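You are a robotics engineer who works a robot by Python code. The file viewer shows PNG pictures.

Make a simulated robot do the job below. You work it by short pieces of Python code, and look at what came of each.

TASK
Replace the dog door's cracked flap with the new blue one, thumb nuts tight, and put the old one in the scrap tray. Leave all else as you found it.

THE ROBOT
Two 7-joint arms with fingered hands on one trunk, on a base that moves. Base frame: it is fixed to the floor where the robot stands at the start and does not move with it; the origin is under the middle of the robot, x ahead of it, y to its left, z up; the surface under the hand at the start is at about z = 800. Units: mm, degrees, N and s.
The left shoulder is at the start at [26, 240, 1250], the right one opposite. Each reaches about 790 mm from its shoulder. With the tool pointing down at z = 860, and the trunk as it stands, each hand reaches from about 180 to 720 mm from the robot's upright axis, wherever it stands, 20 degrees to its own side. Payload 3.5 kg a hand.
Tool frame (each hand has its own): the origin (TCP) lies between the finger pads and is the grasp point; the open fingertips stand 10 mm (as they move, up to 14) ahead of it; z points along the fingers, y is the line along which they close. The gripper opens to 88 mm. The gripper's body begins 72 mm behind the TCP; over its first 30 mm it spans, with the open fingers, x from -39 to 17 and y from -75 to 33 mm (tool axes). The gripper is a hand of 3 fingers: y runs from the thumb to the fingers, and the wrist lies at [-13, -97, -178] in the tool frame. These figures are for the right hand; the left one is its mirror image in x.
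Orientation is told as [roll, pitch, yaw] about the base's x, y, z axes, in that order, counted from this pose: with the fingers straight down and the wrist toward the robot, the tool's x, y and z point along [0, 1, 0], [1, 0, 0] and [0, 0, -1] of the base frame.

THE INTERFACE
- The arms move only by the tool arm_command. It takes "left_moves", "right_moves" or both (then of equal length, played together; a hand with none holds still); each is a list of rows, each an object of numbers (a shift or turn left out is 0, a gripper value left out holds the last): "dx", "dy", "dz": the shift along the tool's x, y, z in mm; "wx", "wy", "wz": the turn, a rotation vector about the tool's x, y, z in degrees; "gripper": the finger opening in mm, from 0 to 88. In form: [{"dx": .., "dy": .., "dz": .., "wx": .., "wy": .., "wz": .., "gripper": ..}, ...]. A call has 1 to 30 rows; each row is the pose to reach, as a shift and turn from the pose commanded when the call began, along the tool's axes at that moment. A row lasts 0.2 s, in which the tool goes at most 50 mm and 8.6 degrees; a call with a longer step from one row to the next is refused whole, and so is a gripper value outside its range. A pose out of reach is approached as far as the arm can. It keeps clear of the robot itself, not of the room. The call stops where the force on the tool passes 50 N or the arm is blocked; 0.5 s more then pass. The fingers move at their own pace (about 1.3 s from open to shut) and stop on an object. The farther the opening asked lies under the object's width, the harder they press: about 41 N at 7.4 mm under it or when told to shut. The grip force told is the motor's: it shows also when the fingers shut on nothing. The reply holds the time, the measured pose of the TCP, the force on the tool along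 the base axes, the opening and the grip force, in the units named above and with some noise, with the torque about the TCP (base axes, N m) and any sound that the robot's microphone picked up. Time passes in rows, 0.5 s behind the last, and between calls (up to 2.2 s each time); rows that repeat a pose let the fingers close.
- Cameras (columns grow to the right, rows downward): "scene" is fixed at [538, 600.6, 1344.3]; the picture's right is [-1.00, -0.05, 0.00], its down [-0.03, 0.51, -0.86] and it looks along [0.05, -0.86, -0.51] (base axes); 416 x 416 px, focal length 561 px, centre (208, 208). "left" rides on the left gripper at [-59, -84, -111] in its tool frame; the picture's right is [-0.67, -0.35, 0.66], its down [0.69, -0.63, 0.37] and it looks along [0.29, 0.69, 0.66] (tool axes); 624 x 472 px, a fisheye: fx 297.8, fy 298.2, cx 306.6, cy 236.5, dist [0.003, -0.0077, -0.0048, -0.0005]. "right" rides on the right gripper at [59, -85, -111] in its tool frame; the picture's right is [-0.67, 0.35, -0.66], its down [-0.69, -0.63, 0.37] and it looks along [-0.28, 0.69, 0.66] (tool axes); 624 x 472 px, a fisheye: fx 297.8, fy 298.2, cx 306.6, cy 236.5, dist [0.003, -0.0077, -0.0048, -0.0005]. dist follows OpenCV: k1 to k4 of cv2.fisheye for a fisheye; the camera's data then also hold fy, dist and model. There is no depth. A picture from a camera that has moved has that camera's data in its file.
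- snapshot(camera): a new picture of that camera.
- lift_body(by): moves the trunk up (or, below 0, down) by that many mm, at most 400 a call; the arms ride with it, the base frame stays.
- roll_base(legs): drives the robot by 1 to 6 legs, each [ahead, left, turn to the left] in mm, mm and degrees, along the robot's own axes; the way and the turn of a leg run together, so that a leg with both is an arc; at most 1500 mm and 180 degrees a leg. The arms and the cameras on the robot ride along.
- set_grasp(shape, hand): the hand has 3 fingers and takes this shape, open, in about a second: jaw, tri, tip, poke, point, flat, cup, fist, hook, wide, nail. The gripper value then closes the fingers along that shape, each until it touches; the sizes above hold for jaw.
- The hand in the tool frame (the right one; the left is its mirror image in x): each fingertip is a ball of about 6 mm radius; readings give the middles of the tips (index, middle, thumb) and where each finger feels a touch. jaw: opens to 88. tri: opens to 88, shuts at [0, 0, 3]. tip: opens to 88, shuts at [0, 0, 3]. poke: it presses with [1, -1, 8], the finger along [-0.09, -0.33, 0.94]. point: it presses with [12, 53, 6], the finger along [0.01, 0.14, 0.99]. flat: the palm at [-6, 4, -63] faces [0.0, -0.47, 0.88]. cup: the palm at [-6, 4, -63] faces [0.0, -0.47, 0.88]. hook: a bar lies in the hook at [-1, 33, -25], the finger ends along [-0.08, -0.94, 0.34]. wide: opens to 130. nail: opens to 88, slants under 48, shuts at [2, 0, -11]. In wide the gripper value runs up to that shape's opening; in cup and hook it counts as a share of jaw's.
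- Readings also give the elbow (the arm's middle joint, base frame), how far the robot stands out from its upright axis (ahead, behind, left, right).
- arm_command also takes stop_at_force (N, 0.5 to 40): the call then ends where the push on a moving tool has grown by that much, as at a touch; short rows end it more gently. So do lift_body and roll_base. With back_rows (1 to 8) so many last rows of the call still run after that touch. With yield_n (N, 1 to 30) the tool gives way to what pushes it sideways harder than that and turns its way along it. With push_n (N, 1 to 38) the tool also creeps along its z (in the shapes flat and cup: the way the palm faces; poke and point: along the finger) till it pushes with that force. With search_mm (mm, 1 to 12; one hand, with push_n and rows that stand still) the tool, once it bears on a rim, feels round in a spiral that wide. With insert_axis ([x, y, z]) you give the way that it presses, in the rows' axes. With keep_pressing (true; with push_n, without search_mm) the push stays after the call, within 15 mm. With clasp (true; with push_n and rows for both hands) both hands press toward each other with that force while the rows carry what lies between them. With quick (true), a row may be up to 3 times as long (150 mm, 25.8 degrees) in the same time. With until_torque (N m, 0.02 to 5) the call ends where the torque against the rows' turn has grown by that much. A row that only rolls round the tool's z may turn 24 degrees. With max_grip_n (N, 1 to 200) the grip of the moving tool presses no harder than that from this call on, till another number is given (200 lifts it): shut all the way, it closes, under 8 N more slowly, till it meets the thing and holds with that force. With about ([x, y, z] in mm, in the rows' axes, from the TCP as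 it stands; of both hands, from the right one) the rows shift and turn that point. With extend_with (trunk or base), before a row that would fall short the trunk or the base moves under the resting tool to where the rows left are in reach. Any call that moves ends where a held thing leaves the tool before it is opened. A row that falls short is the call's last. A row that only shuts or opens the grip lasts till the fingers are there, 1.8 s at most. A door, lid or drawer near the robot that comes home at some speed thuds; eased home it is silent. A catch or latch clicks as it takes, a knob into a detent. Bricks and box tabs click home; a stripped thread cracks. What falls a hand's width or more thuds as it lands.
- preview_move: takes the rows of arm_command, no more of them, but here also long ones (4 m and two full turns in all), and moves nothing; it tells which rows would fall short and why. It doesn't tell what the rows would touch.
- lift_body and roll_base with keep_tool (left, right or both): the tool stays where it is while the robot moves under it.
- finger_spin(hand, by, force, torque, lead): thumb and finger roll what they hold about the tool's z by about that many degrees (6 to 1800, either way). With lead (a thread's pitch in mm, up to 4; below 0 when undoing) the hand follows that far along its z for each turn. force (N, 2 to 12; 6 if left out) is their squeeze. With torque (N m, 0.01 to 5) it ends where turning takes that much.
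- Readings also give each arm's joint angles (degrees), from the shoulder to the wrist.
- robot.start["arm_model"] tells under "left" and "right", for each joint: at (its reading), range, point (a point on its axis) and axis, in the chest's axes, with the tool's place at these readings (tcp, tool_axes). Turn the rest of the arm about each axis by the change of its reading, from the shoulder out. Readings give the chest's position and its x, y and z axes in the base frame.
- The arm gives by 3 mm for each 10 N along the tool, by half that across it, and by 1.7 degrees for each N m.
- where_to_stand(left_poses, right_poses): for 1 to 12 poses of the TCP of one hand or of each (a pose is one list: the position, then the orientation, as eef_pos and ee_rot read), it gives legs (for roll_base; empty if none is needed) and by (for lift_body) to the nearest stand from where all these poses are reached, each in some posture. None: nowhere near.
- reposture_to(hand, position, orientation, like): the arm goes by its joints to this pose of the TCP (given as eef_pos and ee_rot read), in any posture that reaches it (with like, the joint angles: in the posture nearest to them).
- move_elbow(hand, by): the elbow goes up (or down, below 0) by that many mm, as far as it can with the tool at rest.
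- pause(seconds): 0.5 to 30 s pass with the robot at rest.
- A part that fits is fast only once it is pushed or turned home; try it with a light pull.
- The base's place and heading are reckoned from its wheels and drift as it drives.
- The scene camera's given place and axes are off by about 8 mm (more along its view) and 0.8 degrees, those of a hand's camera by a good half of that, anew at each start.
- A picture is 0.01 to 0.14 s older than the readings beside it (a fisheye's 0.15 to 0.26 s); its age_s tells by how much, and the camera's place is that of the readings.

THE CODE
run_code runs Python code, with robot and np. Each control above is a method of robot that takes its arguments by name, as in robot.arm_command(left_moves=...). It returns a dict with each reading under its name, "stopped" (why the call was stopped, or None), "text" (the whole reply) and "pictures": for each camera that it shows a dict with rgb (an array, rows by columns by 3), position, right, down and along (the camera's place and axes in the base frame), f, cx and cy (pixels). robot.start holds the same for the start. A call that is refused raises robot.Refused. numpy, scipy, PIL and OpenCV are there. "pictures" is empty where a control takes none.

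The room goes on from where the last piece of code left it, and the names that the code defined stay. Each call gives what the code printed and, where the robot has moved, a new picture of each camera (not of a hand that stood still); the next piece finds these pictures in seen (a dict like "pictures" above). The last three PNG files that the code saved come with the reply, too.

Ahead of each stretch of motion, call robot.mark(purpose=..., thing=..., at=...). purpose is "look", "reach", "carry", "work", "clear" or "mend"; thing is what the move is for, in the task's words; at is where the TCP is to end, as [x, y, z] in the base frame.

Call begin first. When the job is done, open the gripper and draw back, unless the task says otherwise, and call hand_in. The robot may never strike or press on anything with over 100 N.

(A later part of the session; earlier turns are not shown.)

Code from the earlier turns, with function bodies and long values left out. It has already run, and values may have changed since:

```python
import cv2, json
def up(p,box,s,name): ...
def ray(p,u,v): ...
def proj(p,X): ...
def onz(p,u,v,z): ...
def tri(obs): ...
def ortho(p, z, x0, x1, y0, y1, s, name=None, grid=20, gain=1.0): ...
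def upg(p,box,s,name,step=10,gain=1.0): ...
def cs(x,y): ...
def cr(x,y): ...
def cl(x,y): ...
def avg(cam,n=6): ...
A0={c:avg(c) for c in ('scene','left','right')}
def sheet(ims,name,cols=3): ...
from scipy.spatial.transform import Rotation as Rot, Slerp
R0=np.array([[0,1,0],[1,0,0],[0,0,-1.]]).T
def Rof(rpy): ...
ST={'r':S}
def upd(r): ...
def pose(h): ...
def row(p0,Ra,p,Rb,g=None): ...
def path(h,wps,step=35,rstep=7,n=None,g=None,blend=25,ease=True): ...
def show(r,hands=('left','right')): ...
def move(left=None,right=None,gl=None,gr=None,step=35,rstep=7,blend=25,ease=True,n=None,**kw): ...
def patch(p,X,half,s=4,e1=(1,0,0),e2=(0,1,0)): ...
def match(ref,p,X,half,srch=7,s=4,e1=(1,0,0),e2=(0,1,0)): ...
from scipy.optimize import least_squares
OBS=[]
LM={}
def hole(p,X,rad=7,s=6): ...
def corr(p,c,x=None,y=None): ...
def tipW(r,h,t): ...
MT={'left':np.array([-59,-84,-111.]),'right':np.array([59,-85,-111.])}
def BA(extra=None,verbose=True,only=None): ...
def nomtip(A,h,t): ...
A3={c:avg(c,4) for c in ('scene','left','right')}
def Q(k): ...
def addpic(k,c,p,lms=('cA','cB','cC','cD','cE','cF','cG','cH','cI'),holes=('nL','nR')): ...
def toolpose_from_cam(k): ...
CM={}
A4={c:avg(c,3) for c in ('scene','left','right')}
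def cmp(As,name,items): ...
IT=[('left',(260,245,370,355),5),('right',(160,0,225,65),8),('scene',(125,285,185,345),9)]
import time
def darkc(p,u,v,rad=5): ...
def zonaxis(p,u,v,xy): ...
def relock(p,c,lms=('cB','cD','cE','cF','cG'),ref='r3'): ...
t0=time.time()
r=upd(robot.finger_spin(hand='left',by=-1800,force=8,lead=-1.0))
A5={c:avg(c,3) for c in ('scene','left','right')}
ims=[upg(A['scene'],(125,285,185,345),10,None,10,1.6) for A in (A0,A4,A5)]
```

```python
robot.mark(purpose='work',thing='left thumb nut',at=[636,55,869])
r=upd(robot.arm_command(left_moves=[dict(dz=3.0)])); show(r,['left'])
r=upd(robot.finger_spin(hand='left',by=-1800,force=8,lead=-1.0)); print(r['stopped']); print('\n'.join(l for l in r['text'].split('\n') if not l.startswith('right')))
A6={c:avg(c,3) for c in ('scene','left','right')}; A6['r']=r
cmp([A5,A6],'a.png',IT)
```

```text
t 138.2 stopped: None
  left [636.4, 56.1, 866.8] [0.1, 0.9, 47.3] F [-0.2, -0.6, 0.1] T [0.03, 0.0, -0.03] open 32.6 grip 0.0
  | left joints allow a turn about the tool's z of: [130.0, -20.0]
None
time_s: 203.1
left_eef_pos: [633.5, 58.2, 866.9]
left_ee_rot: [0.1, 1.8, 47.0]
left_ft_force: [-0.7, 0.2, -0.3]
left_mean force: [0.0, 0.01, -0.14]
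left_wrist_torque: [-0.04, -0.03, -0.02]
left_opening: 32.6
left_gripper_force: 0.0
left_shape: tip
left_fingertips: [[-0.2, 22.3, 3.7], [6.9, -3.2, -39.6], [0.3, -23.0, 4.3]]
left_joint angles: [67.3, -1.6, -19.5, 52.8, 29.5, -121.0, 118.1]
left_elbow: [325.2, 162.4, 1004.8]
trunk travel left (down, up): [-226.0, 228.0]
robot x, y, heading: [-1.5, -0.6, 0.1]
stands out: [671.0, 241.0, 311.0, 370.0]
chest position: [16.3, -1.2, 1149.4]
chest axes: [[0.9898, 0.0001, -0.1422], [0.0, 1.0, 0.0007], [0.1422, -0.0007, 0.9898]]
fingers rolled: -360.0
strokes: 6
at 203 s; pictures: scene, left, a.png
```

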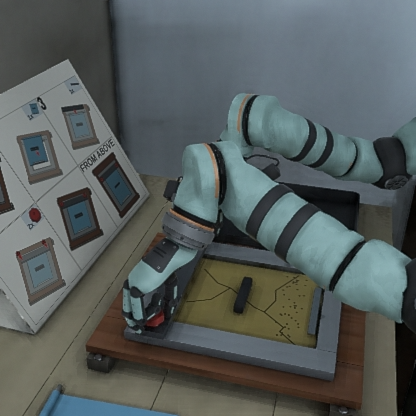

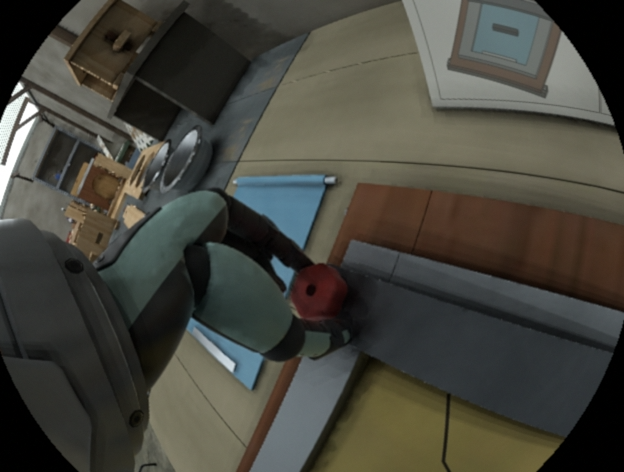

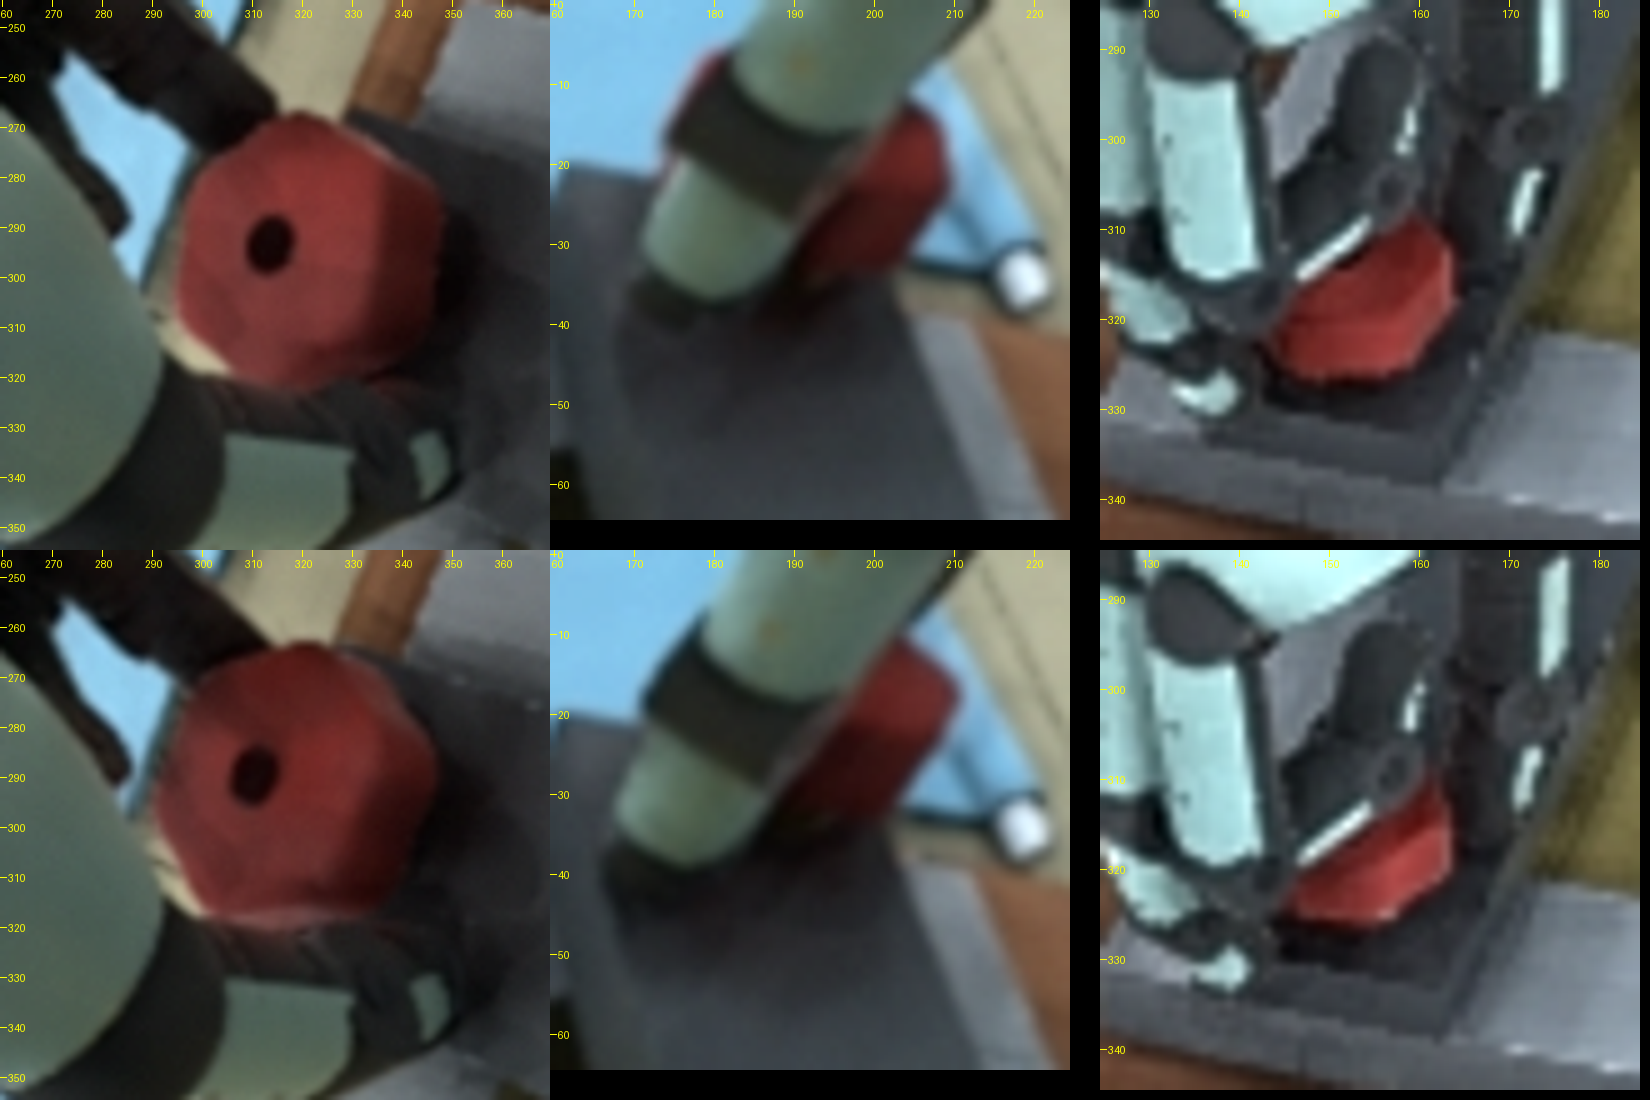

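```python
def tcpcam(p,h):
    Rt=np.array([p['right'],p['down'],p['along']]).T@CM[h].T; return p['position']-Rt@MT[h],Rt
def extra_lines(r):
    known=('time_s','left_','right_','trunk travel','robot x','stands out','chest ')
    return [l for l in r['text'].split('\n') if not l.startswith(known) or 'touch' in l]
def findhole(p,u0,v0,w=14):
    f=cv2.GaussianBlur(p['rgb'].astype(np.float32)[...,0],(0,0),2.0)-cv2.GaussianBlur(p['rgb'].astype(np.float32)[...,0],(0,0),6.0)
    sub=f[int(v0)-w:int(v0)+w+1,int(u0)-w:int(u0)+w+1]; i,j=np.unravel_index(sub.argmin(),sub.shape)
    return darkc(p,int(u0)-w+j,int(v0)-w+i,8)
HP={'left':(310,292),'right':(305,288)}
def spin(h,by,lead,force=8,**kw):
    r=upd(robot.finger_spin(hand=h,by=by,force=force,lead=lead,**kw))
    p=avg(h,2); uv=findhole(p,*HP[h],w=10); X=zonaxis(corr(p,h),*uv,LM['nL' if h=='left' else 'nR'][:2])
    print(r['time_s'],r['stopped'],r[h+'_eef_pos'],r[h+'_ee_rot'],'open',r[h+'_opening'],'grip',r[h+'_gripper_force'],r.get(h+'_mean force'),extra_lines(r),'hole',np.round(uv,1),X.round(1))
    return r,uv
for i in range(2):
    r,uv=spin('left',-1800,-1.0)
    if r['stopped'] or r['left_gripper_force']>1.5 or len(extra_lines(r))>2 or np.hypot(uv[0]-310,uv[1]-291)>5: break
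A7={c:avg(c,3) for c in ('scene','left','right')}; A7['r']=r
cmp([A6,A7],'a.png',IT)
```

```text
260.0 it turns too hard, or the strokes slip, at about 0.27 N m [637.1, 51.8, 866.2] [-1.8, -0.6, 47.8] open 35.4 grip 0.1 [-0.65, 0.83, -0.71] ['fingers rolled: -141.0', 'strokes: 7', 'stopped: it turns too hard, or the strokes slip, at about 0.27 N m'] hole [299.3 293.6] [635.9  55.2 873.3]
at 260 s; pictures: scene, left, a.png
```

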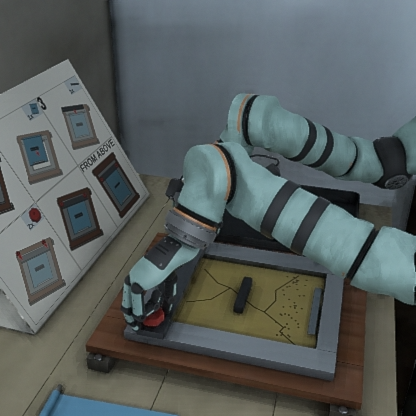

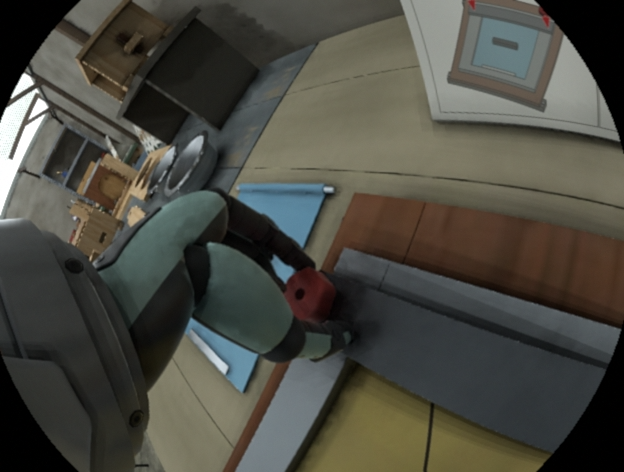

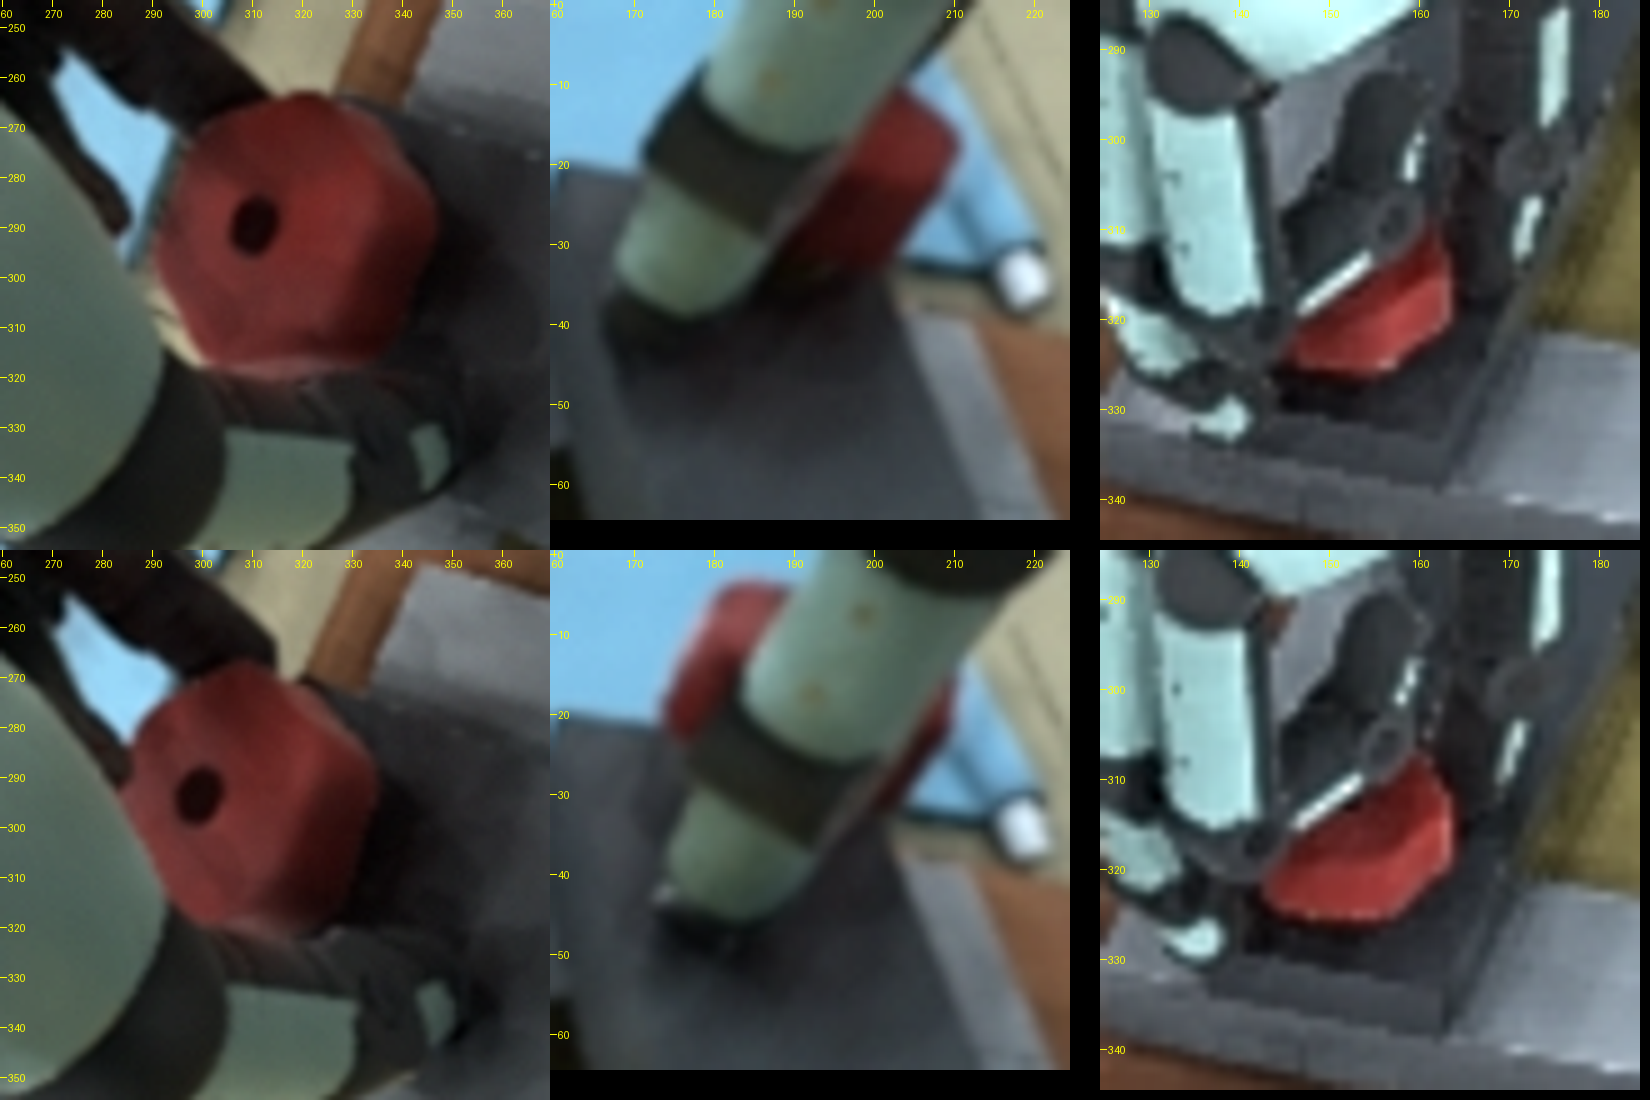

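```python
print(r['text'])
def lobes(p,X,name=None):
    """centre and lobe direction from the red silhouette, fitted with a rounded hex prism"""
    from scipy.spatial import ConvexHull
    return None
def relock2(p,c,refk,pts,w=1.0,verbose=True):
    q=corr(p,c); rq=Q(refk); ob=[]
    for X,hf in pts:
        m=match(rq,q,X,hf,srch=6)
        if m and m[1]>.85: ob.append((np.array(X,float),m[0])); 
        if verbose and m: print('  ',np.round(X,1),round(m[1],2),(m[2]-X).round(1))
    f=lambda y: np.concatenate([(proj(corr(p,c,None,y),X)-uv)/.4 for X,uv in ob]+[y/np.array([w,w,w,.1,.1,.1])])
    y=least_squares(f,np.zeros(6)).x; return corr(p,c,None,y),y
ims=[ortho(corr(A['left'],'left'),z,590,690,0,100,5,None,10,1.7) for A,z in ((A3,839.5),(A5,839.5),(A7,839.5))]
ims+=[ortho(corr(A['left'],'left'),z,612,662,30,80,10,None,10,1.7) for A,z in ((A3,868.3),(A5,871),(A7,873))]
sheet(ims,'a.png',3)
ims=[upg(A['scene'],(135,295,175,335),12,None,10,1.6) for A in (A0,A4,A5,A6,A7)]
sheet(ims,'b.png',3)
```

```text
time_s: 260.0
left_eef_pos: [637.1, 51.8, 866.2]
left_ee_rot: [-1.8, -0.6, 47.8]
left_ft_force: [-0.2, -1.5, 0.1]
left_mean force: [-0.65, 0.83, -0.71]
left_wrist_torque: [-0.02, 0.05, 0.01]
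left_opening: 35.4
left_gripper_force: 0.1
left_shape: tip
left_fingertips: [[0.0, 23.2, 3.3], [6.9, -3.2, -39.6], [-0.6, -23.7, 2.9]]
left_joint angles: [65.2, -13.2, 1.7, 52.4, -1.3, -111.3, 105.1]
left_elbow: [298.9, 117.4, 997.1]
right_eef_pos: [595.7, -149.8, 863.3]
right_ee_rot: [0.1, 0.4, 18.9]
right_ft_force: [0.4, 0.6, 0.5]
right_mean force: [-0.07, 0.08, -0.08]
right_wrist_torque: [0.01, 0.0, -0.01]
right_opening: 49.1
right_gripper_force: 0.0
right_shape: tip
right_fingertips: [[-0.5, 30.1, 3.1], [-6.6, -3.3, -38.5], [-0.3, -32.3, 3.3]]
right_joint angles: [43.7, 19.1, -12.5, 90.4, 54.4, -98.7, 37.9]
right_elbow: [267.8, -300.2, 931.5]
trunk travel left (down, up): [-226.0, 228.0]
robot x, y, heading: [-1.5, -0.6, 0.1]
stands out: [673.0, 241.0, 317.0, 370.0]
chest position: [16.0, -1.4, 1149.9]
chest axes: [[0.9899, 0.0001, -0.1415], [0.0, 1.0, 0.0009], [0.1415, -0.0008, 0.9899]]
fingers rolled: -141.0
strokes: 7
stopped: it turns too hard, or the strokes slip, at about 0.27 N m
at 260 s; pictures: a.png, b.png
```

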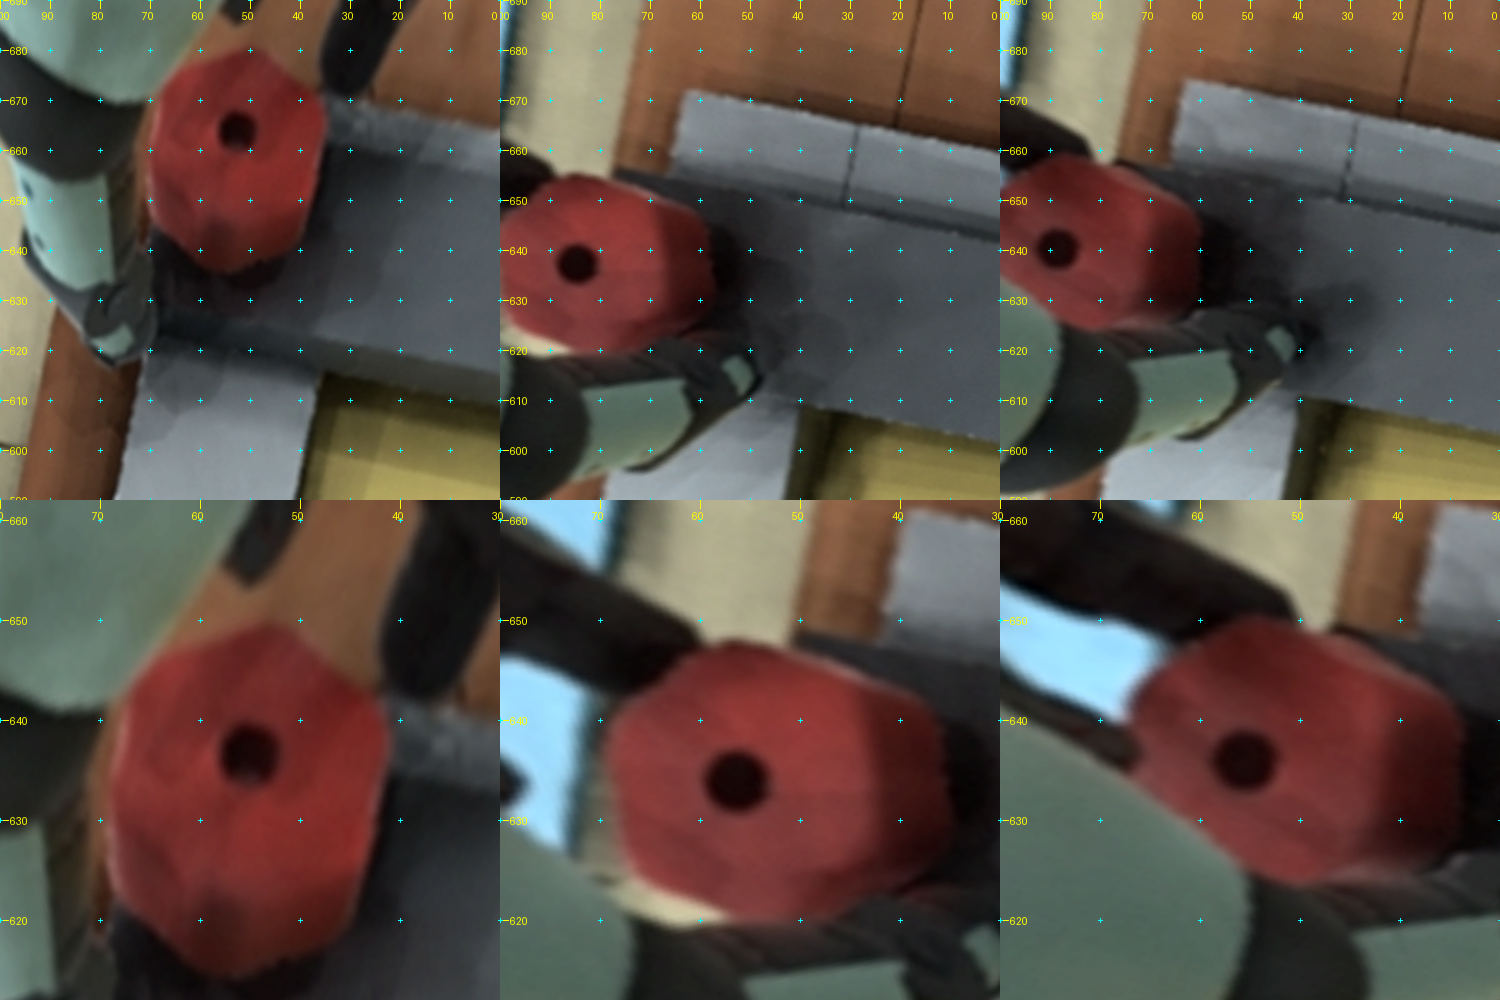

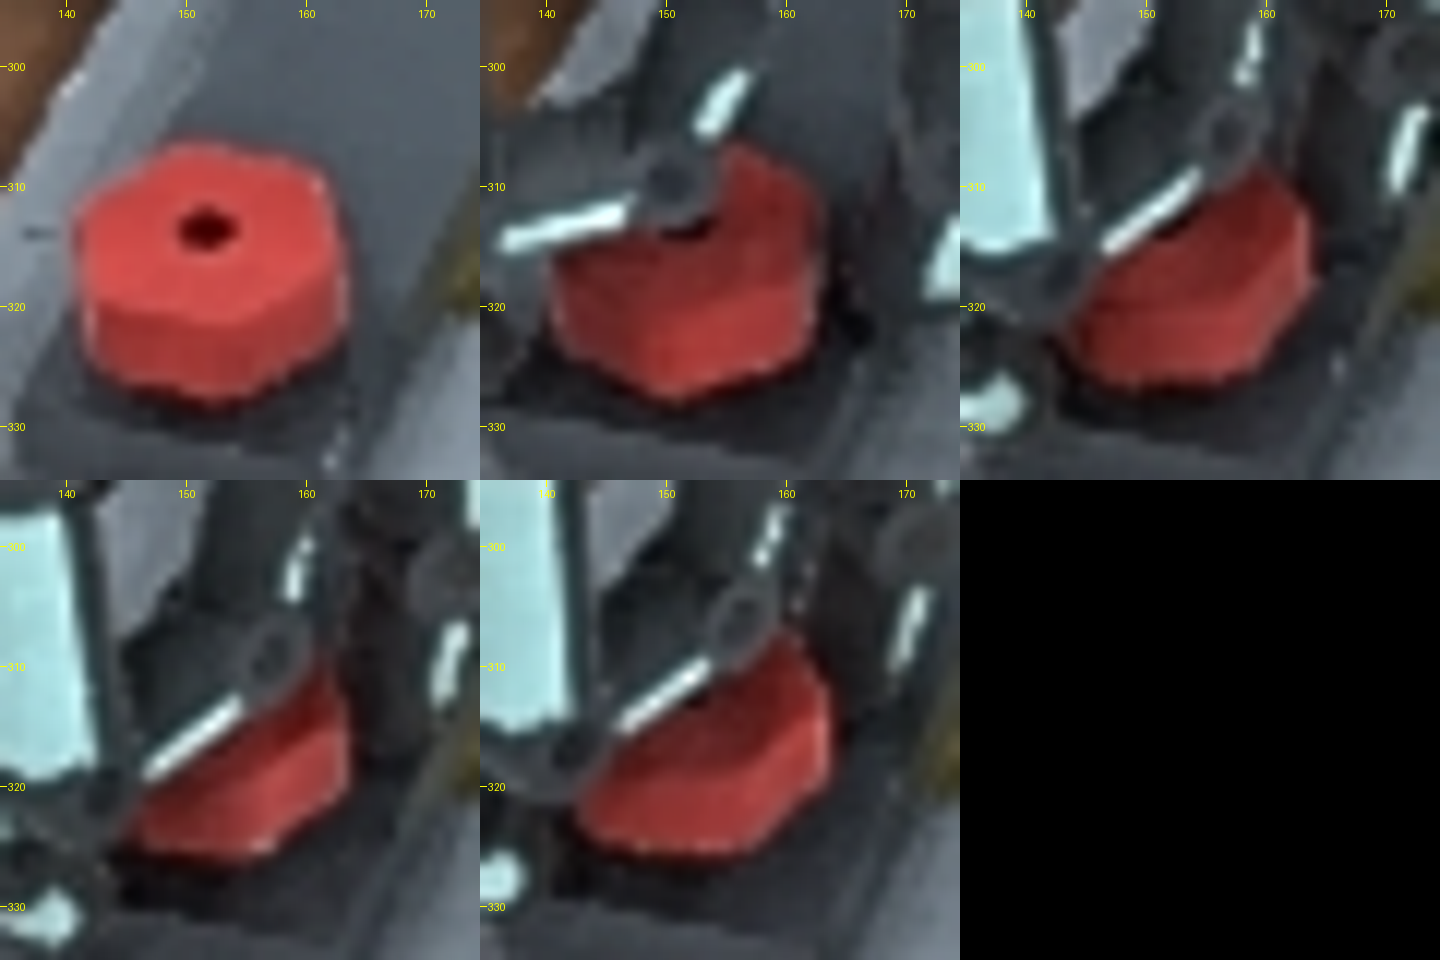

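```python
CMD={}
def meas(h,p=None):
    P,Rm=pose(h)
    if p is None: p=robot.snapshot(camera=h)['pictures'][h]
    P2,R2=tcpcam(p,h); U,_,Vt=np.linalg.svd(Rm+R2)
    return (P+P2)/2,U@Vt
def cmdpos(h):
    """commanded TCP, from the preview's rounded fingertip places"""
    P,Rm=pose(h); ft=np.array(ST['r'][h+'_fingertips']); E=[]
    for d in np.linspace(-.4,.4,5):
        dv=Rm.T@np.array([d,d,d]); t=robot.preview_move(**{h+'_moves':[dict(dx=dv[0],dy=dv[1],dz=dv[2])]})['text']
        T=np.array(json.loads(t.split('(base frame):')[1].split('\n')[0])); E.append((T-ft@Rm.T).mean(0)-d)
    return np.mean(E,0)
for h in ('left','right'): print(h,pose(h)[0],meas(h)[0].round(1),cmdpos(h).round(1))
p0,Ra=pose('left')
for yaw in (-35,-75,45):
    print(yaw,robot.preview_move(left_moves=path('left',[([636.3,55.2,868.5],[0,0,yaw])]))['text'][:100])
```

```text
left [637.1  51.8 866.2] [637.7  51.9 866.6] [636.9  52.5 866.6]
right [ 595.7 -149.8  863.3] [ 596.1 -149.5  863.6] [ 596.3 -148.9  864.7]
-35 every row is in reach
left fingertips at the last pose, as now bent (base frame): [[655.0, 43.0, 866
-75 every row is in reach
left fingertips at the last pose, as now bent (base frame): [[642.0, 34.0, 866
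45 every row is in reach
left fingertips at the last pose, as now bent (base frame): [[653.0, 72.0, 866
at 260 s; pictures: scene
```

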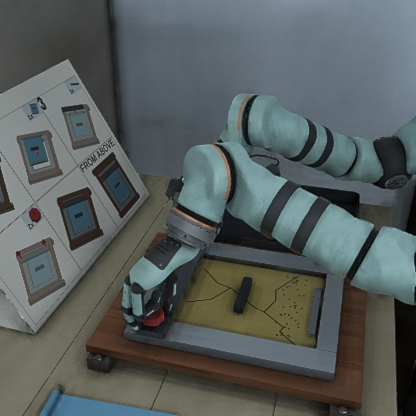

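```python
def rpose(h):
    r=ST['r']; return np.array(r[h+'_eef_pos'],float),Rof(r[h+'_ee_rot'])
def cmdpos(h):
    P,Rm=rpose(h); ft=np.array(ST['r'][h+'_fingertips']); E=[]
    for d in np.linspace(-.4,.4,5):
        dv=Rm.T@np.array([d,d,d]); t=robot.preview_move(**{h+'_moves':[dict(dx=dv[0],dy=dv[1],dz=dv[2])]})['text']
        T=np.array(json.loads(t.split('(base frame):')[1].split('\n')[0])); E.append((T-ft@Rm.T).mean(0)-d)
    return np.mean(E,0)
def resync(h):
    P,Rm=rpose(h); P2,R2=tcpcam(robot.snapshot(camera=h)['pictures'][h],h); U,_,Vt=np.linalg.svd(Rm+R2)
    CMD[h]=(cmdpos(h),U@Vt)
def pose(h):
    if CMD.get(h) is None: resync(h)
    return CMD[h][0].copy(),CMD[h][1].copy()
def rpy(Rm): return Rot.from_matrix(Rm@R0.T).as_euler('xyz',degrees=True)
def cmd(quiet=False,**a):
    hs=[h for h in ('left','right') if h+'_moves' in a]; st={h:pose(h) for h in hs}
    r=upd(robot.arm_command(**a))
    special=r['stopped'] or any(k in a for k in ('push_n','yield_n','search_mm'))
    for h in hs:
        if special: CMD[h]=None
        else:
            w=a[h+'_moves'][-1]; p0,Ra=st[h]
            CMD[h]=(p0+Ra@np.array([w.get(k,0) for k in ('dx','dy','dz')]),Ra@Rot.from_rotvec([w.get(k,0) for k in ('wx','wy','wz')],degrees=True).as_matrix())
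    if not quiet:
        print('t',r['time_s'],'stopped:',r['stopped'])
        for h in hs: print(' ',h,r[h+'_eef_pos'],r[h+'_ee_rot'],'F',r.get(h+'_mean force',r[h+'_ft_force']),'T',r[h+'_wrist_torque'],'open',r[h+'_opening'],'grip',r[h+'_gripper_force'])
        for l in extra_lines(r):
            if 'joints allow' not in l: print('  |',l)
    return r
def move(left=None,right=None,gl=None,gr=None,step=35,rstep=7,blend=25,ease=True,n=None,hold=0,**kw):
    a={}
    ns=[len(path(h,w,step,rstep,None,None,blend,ease)) for h,w in (('left',left),('right',right)) if w]
    n=n or max(ns)
    if left: a['left_moves']=path('left',left,step,rstep,n,gl,blend,ease)
    if right: a['right_moves']=path('right',right,step,rstep,n,gr,blend,ease)
    for k in list(a): a[k]=a[k]+[a[k][-1]]*hold
    return cmd(**a,**kw)
def nut_tool(h,ztop,p=None,w=14):
    p=p or avg(h,2); uv=findhole(p,*HP[h],w=w); X=onz(corr(p,h),*uv,ztop); P,Rt=tcpcam(p,h)
    return np.round(uv,1),X.round(1),(Rt.T@(X-P)).round(1)
robot.mark(purpose='mend',thing='left thumb nut',at=[636.3,55.2,868.5])
r=move(left=[([636.3,55.2,868.5],[0,0,36]),([636.3,55.2,868.5],[0,0,-35])],gl=40,rstep=8,ease=False,blend=0,hold=1)
B=avg('left',3); print(nut_tool('left',872,B),r['left_joint angles'],r['left_elbow'])
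ortho(corr(B,'left'),872,612,662,30,80,12,'a.png',10,1.7)
```

```text
t 262.6 stopped: None
  left [638.0, 55.7, 868.7] [-0.2, -0.2, -34.7] F [0.4, 0.2, 0.0] T [-0.01, 0.0, -0.03] open 40.0 grip 0.0
(array([310.8, 291.6]), array([636.8,  55.1, 872. ]), array([-0.7, -0.6, -3. ])) [59.0, 17.3, -24.8, 69.7, 61.6, -83.6, 23.7] [320.3, 263.8, 985.7]
at 263 s; pictures: scene, left, a.png
```

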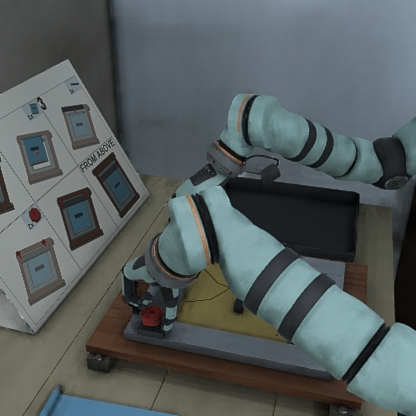

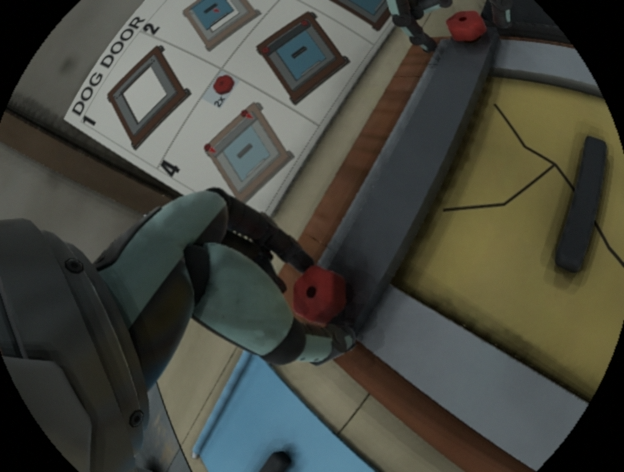

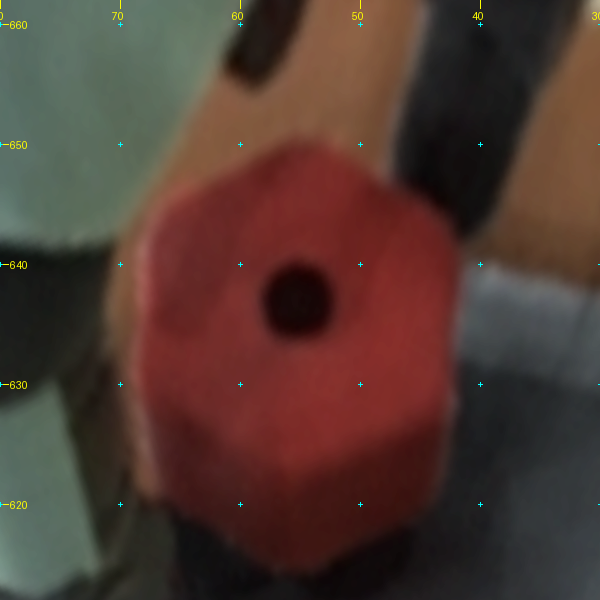

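```python
robot.mark(purpose='work',thing='left thumb nut',at=[636.3,55.2,870])
r=cmd(left_moves=[dict(gripper=0),dict(gripper=0),dict(gripper=0)],max_grip_n=10); print(r['left_fingertips'])
r=cmd(left_moves=[dict(dz=-1.2)]+[dict(dz=-1.2,wz=-w) for w in (12,30,50,68,78,78,78)],until_torque=0.25); print(r['left_fingertips'])
print(nut_tool('left',872))
```

```text
t 265.2 stopped: None
  left [637.6, 54.5, 867.8] [-0.2, -0.1, -34.7] F [0.21, 0.72, -0.14] T [0.0, 0.0, -0.03] open 26.8 grip 7.3
  | left_touch: [[0.1, 13.6, 2.7], -, [0.1, -16.0, 2.2]]
[[-0.3, 17.2, 2.9], [7.8, -2.1, -48.6], [0.9, -20.2, 2.4]]
t 267.0 stopped: None
  left [635.1, 57.7, 868.3] [0.2, 0.1, 42.9] F [-4.15, 4.75, -0.02] T [-0.01, 0.01, -0.03] open 24.8 grip 9.8
  | left_touch: [[-1.3, 12.9, 3.1], -, [2.1, -15.8, 1.4]]
[[-0.1, 15.8, 2.8], [7.6, -2.2, -48.6], [2.2, -20.0, 2.0]]
(array([309.7, 293.5]), array([634.6,  55.5, 872. ]), array([-0. , -1.5, -3.7]))
at 267 s; pictures: scene, left
```

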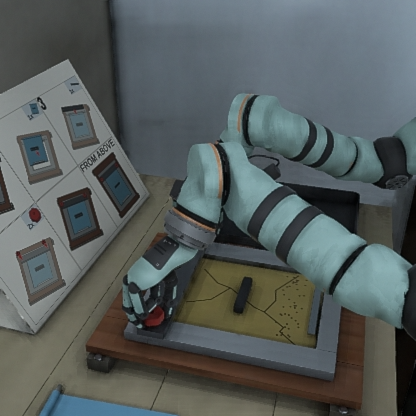

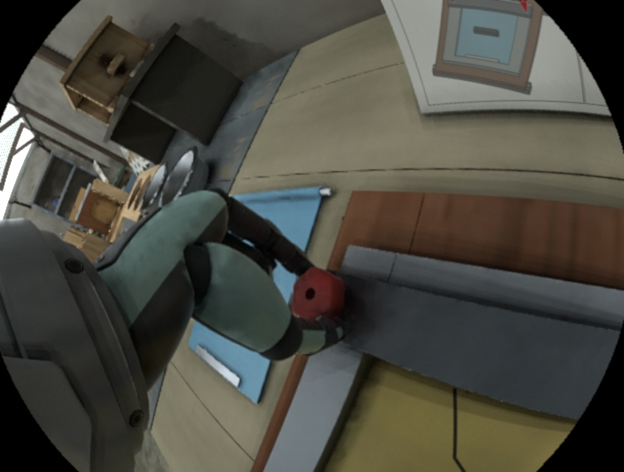

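```python
r=cmd(left_moves=[dict(dx=0.8,dz=-1),dict(dx=0.8,dz=-2)]+[dict(dx=0.8,dz=-3)]*3); print(r['left_fingertips'])
print(nut_tool('left',872))
```

```text
t 268.1 stopped: None
  left [636.2, 58.6, 869.1] [0.4, 0.2, 43.3] F [-4.67, 4.36, -3.17] T [-0.04, -0.02, -0.05] open 22.9 grip 9.9
  | left_touch: [[-1.3, 13.8, 3.4], -, [-0.5, -15.2, 2.7]]
[[0.3, 16.9, 3.5], [7.6, -2.2, -48.6], [0.1, -19.2, 2.5]]
(array([311.3, 292.5]), array([635.1,  55.9, 872. ]), array([ 0.1, -0.1, -1.6]))
at 268 s; pictures: scene
```

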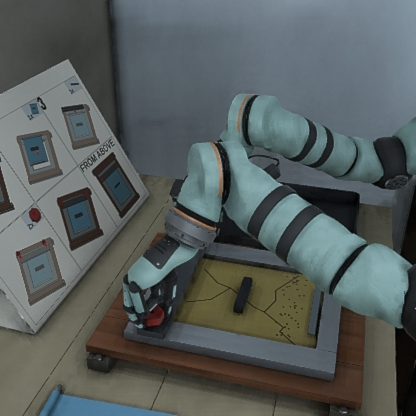

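```python
print(nut_tool('right',868.4),pose('right')[0],rpy(pose('right')[1]))
robot.mark(purpose='work',thing='right thumb nut',at=[595.5,-149,864.5])
r=cmd(right_moves=[dict(gripper=0)]*3,max_grip_n=22); print(r['right_fingertips'])
r=cmd(right_moves=[dict(wz=-w) for w in np.arange(2.5,31,2.5)],until_torque=0.2); print(r['right_fingertips'])
B=avg('right',3); print(nut_tool('right',868.4,B))
ortho(corr(B,'right'),868.4,570,620,-175,-125,12,'a.png',10,1.7)
```

```text
(array([308.6, 288.2]), array([ 594.9, -149.7,  868.4]), array([-0.3, -0.9, -4.6])) [ 596.25875977 -148.87901074  864.69178311] [ 0.0439361   0.44093862 18.87535381]
t 270.0 stopped: None
  right [595.6, -150.4, 865.7] [0.0, 0.3, 18.7] F [0.22, -0.74, 1.46] T [0.0, -0.03, -0.04] open 20.4 grip 22.0
  | left_touch: [[-0.8, 13.8, 3.5], -, [-1.6, -15.5, 2.0]]
  | right_touch: [[2.3, 17.6, 10.5], -, [1.2, -17.6, 4.6]]
[[-0.3, 15.9, 4.0], [-7.3, -2.7, -44.1], [-0.1, -20.4, 2.2]]
t 271.6 stopped: stopped in row 4 (right hand): the torque grew by the amount asked; the commanded pose is now the measured one
  right [596.1, -153.1, 865.2] [-0.1, 0.0, 26.3] F [0.0, -2.6, -0.5] T [-0.03, -0.07, -0.15] open 18.8 grip 21.6
  | left_touch: [[-1.5, 13.5, 2.7], -, [-2.2, -14.8, 2.2]]
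  | right_touch: [[1.5, 17.3, 9.2], -, [2.4, -16.1, 3.3]]
  | stopped in row 4 (right hand): the torque grew by the amount asked; the commanded pose is now the measured one
[[-0.3, 15.9, 4.0], [-6.9, -1.6, -48.7], [2.6, -18.6, 2.3]]
(array([302.5, 282. ]), array([ 596.6, -148.4,  868.4]), array([ 3.2,  1. , -2.6]))
at 272 s; pictures: scene, right, a.png
```

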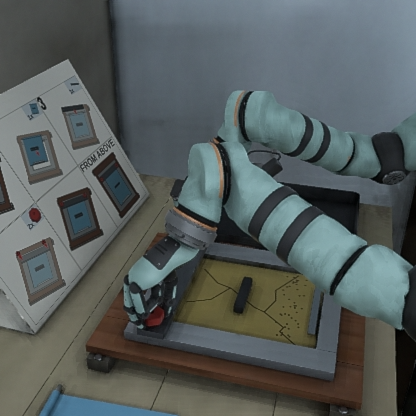

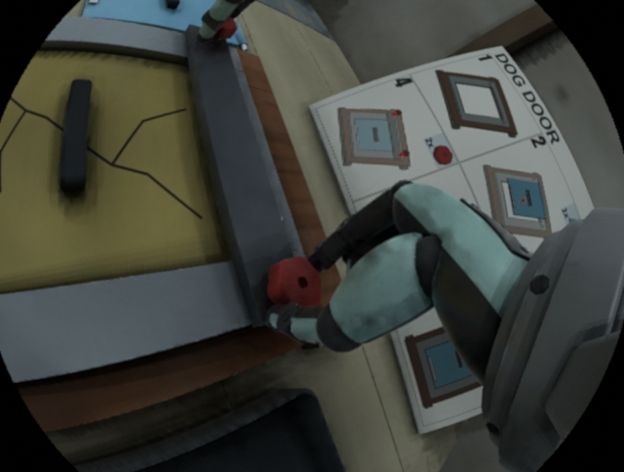

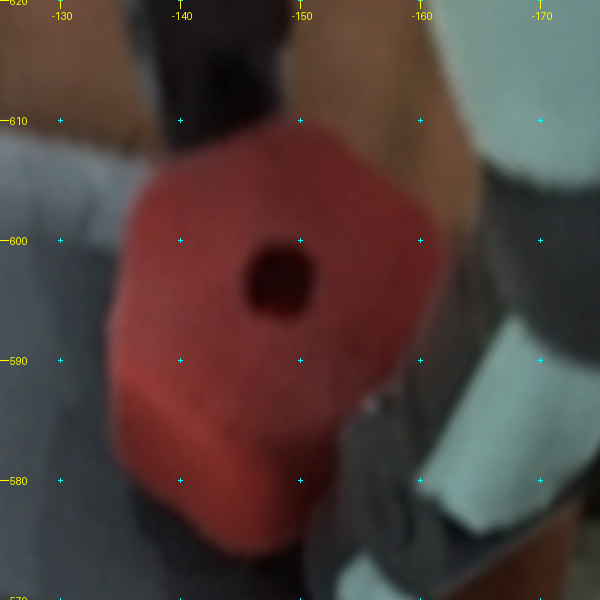

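```python
CMD['right']=None; p0,Ra=pose('right'); print(p0,rpy(Ra))
rows=[]
for k in range(1,11):
    s=min(k/3,1); rows.append(row(p0,Ra,p0+(np.array([595.8,-149.8,865])-p0)*s,Rof([0,0,rpy(Ra)[2]+2.5*k])))
r=cmd(right_moves=rows+[rows[-1]],until_torque=0.35); print(r['right_fingertips'])
B=avg('right',3); print(nut_tool('right',868.4,B))
ortho(corr(B,'right'),868.4,570,620,-175,-125,12,'a.png',10,1.7)
```

```text
[ 596.41651847 -151.61243477  866.13067869] [-1.22465096e-01 -1.78578975e-02  2.62969491e+01]
t 274.7 stopped: None
  right [604.8, -154.1, 864.4] [-0.7, 0.1, 50.5] F [33.6, -11.2, 2.6] T [-0.09, -0.29, -0.36] open 3.7 grip 22.3
  | left_touch: [[1.0, 12.8, 2.6], -, [0.0, -16.8, 1.7]]
  | right_touch: [[2.6, 9.7, 8.4], -, [-1.3, 3.4, -0.5]]
[[0.0, 10.1, 4.5], [-6.9, -1.6, -48.7], [-3.8, 5.6, -5.4]]
(array([291.3, 273.2]), array([ 595.9, -148. ,  868.4]), array([11.7, -1.2, -4.4]))
at 275 s; pictures: scene, right, a.png
```

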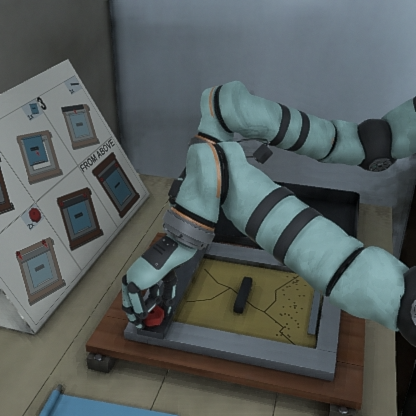

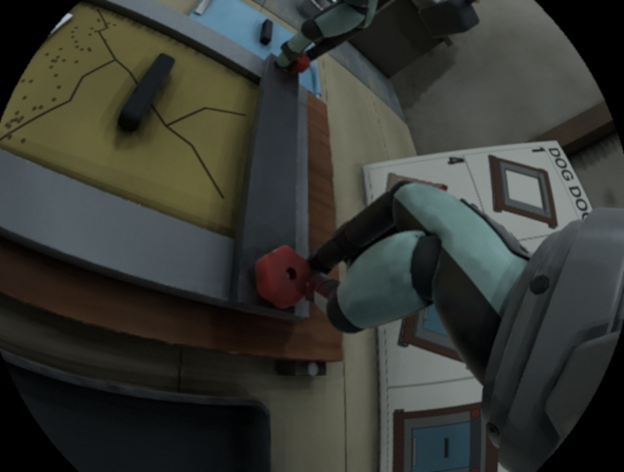

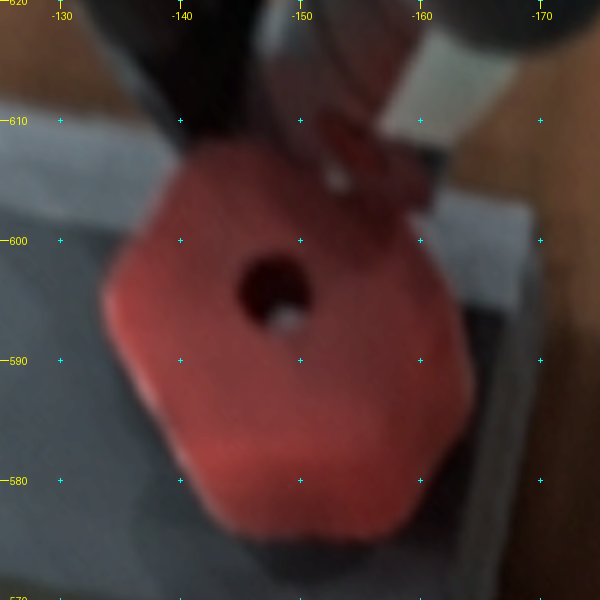

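```python
robot.mark(purpose='mend',thing='right thumb nut',at=[595.5,-149,865])
p0,Ra=pose('right'); Rn=Rof([0,0,51]); out=np.array([606,-155.5,865.5]); c=np.array([595.5,-149,865])
rows=[row(p0,Ra,(p0+out)/2,Rn),row(p0,Ra,out,Rn),row(p0,Ra,out,Rn,44),row(p0,Ra,out,Rn,44),row(p0,Ra,(out+c)/2,Rn,44),row(p0,Ra,c,Rn,44)]
rows+=[row(p0,Ra,c,Rof([0,0,y]),42) for y in (35,15,-3,-3,-3)]
r=cmd(right_moves=rows,max_grip_n=8); print(r['right_fingertips'])
B=avg('right',3); print(nut_tool('right',868.5,B))
ortho(corr(B,'right'),868.5,570,620,-175,-125,12,'a.png',10,1.7)
```

```text
t 278.0 stopped: None
  right [596.0, -149.0, 864.1] [-0.3, 0.3, -3.0] F [-0.12, -0.26, -0.04] T [-0.01, 0.0, 0.0] open 42.5 grip 0.1
  | left_touch: [[-1.2, 14.1, 3.5], -, [-0.8, -15.0, 2.0]]
[[0.0, 27.1, 3.0], [-8.3, -2.9, -39.3], [0.3, -27.9, 2.8]]
(array([309.5, 289.7]), array([ 596. , -150.9,  868.5]), array([-1.5, -0.6, -3.9]))
at 278 s; pictures: scene, right, a.png
```

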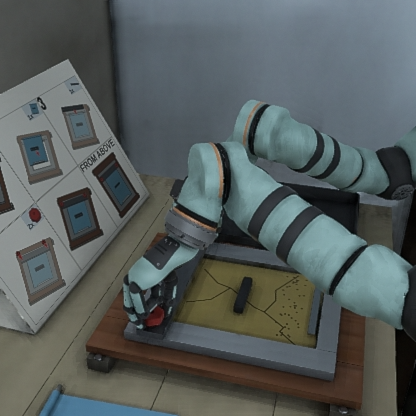

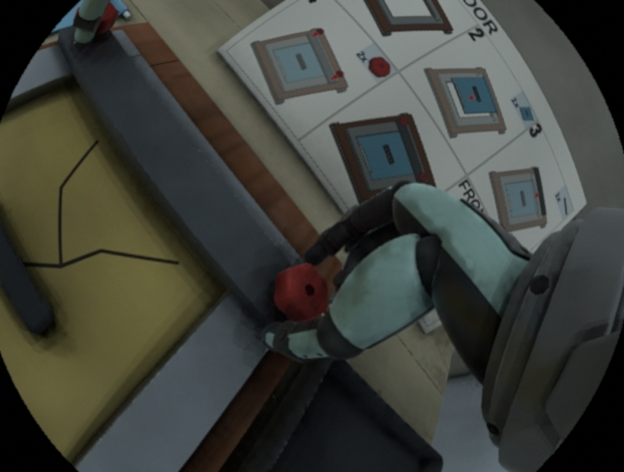

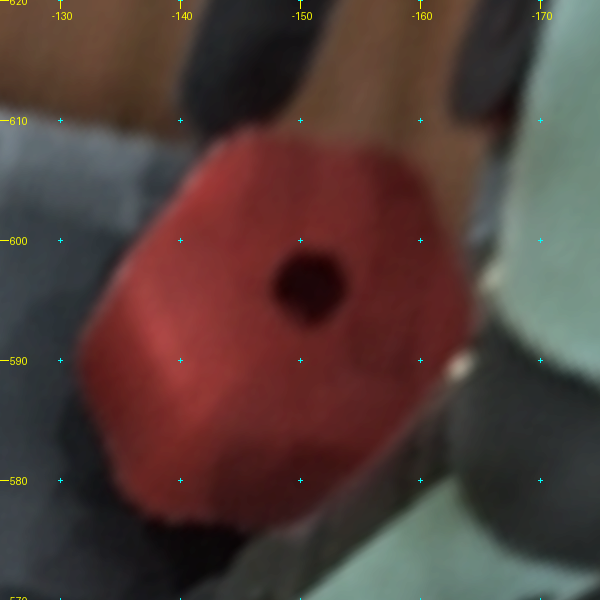

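```python
NC={'left':np.array([635.9,55.7]),'right':np.array([595.5,-149.8])}
NZ={'left':868.8,'right':864.8}
def R_(h,z,yaw,g=None,xy=None):
    p0,Ra=pose(h); xy=NC[h] if xy is None else xy
    return row(p0,Ra,[xy[0],xy[1],z],Rof([0,0,yaw]),g)
robot.mark(purpose='work',thing='thumb nuts',at=[595.5,-149.8,865])
Lr=[R_('left',871.5,43,40),R_('left',NZ['left'],43,40),R_('left',NZ['left'],43,40)]
Rr=[R_('right',NZ['right'],-8.5,42),R_('right',NZ['right'],-8.5,0),R_('right',NZ['right'],-8.5,0)]
r=cmd(left_moves=Lr,right_moves=Rr,max_grip_n=8)
Lr=[R_('left',NZ['left'],y) for y in np.linspace(43,-77,9)[1:]]+[R_('left',NZ['left'],-77)]*2
Rr=[R_('right',NZ['right'],y) for y in (-5,1,10,24,40,56,68,75,75,75)]
r=cmd(left_moves=Lr,right_moves=Rr,until_torque=0.18); print(r['right_fingertips'],r['left_joint angles'],r['right_joint angles'])
BL=avg('left',2);BR=avg('right',2); print(nut_tool('left',872,BL),nut_tool('right',868.7,BR))
sheet([ortho(corr(BL,'left'),872,612,662,30,80,10,None,10,1.7),ortho(corr(BR,'right'),868.7,570,620,-175,-125,10,None,10,1.7)],'a.png',2)
```

```text
t 279.0 stopped: None
  left [635.5, 57.0, 866.3] [0.2, 0.1, 43.3] F [0.9, 0.2, 0.9] T [-0.01, -0.01, -0.01] open 35.5 grip 0.1
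  right [596.1, -150.0, 863.8] [-0.2, 0.2, -8.2] F [0.4, 0.4, -0.2] T [0.01, -0.01, -0.01] open 26.9 grip 0.1
  | right_touch: [-, -, [1.2, -20.7, 4.0]]
t 281.0 stopped: stopped in row 6 (right hand): the torque grew by the amount asked; the commanded pose is now the measured one
  left [636.5, 56.7, 864.8] [0.3, 0.7, -34.9] F [0.9, 0.3, 0.1] T [0.02, 0.02, -0.01] open 40.5 grip 0.0
  right [601.1, -155.7, 864.8] [-0.7, -0.3, 43.2] F [8.3, -4.4, -1.5] T [-0.01, -0.12, -0.19] open 20.6 grip 8.3
  | right_touch: [[2.2, 17.2, 8.9], -, [2.3, -13.2, 2.2]]
  | stopped in row 6 (right hand): the torque grew by the amount asked; the commanded pose is now the measured one
[[0.2, 15.2, 3.9], [-8.5, -1.7, -49.1], [0.5, -17.4, 1.8]] [61.0, 21.9, -32.9, 70.1, 65.8, -79.8, 26.8] [46.5, 24.4, -12.5, 83.7, 72.8, -94.0, 10.1]
(array([305.2, 287.7]), array([637.2,  56.4, 872. ]), array([ 0. ,  1.9, -5.2])) (array([297.3, 275.3]), array([ 598. , -148.1,  868.7]), array([ 7.6,  1.7, -2.9]))
at 281 s; pictures: scene, right, left, a.png
```

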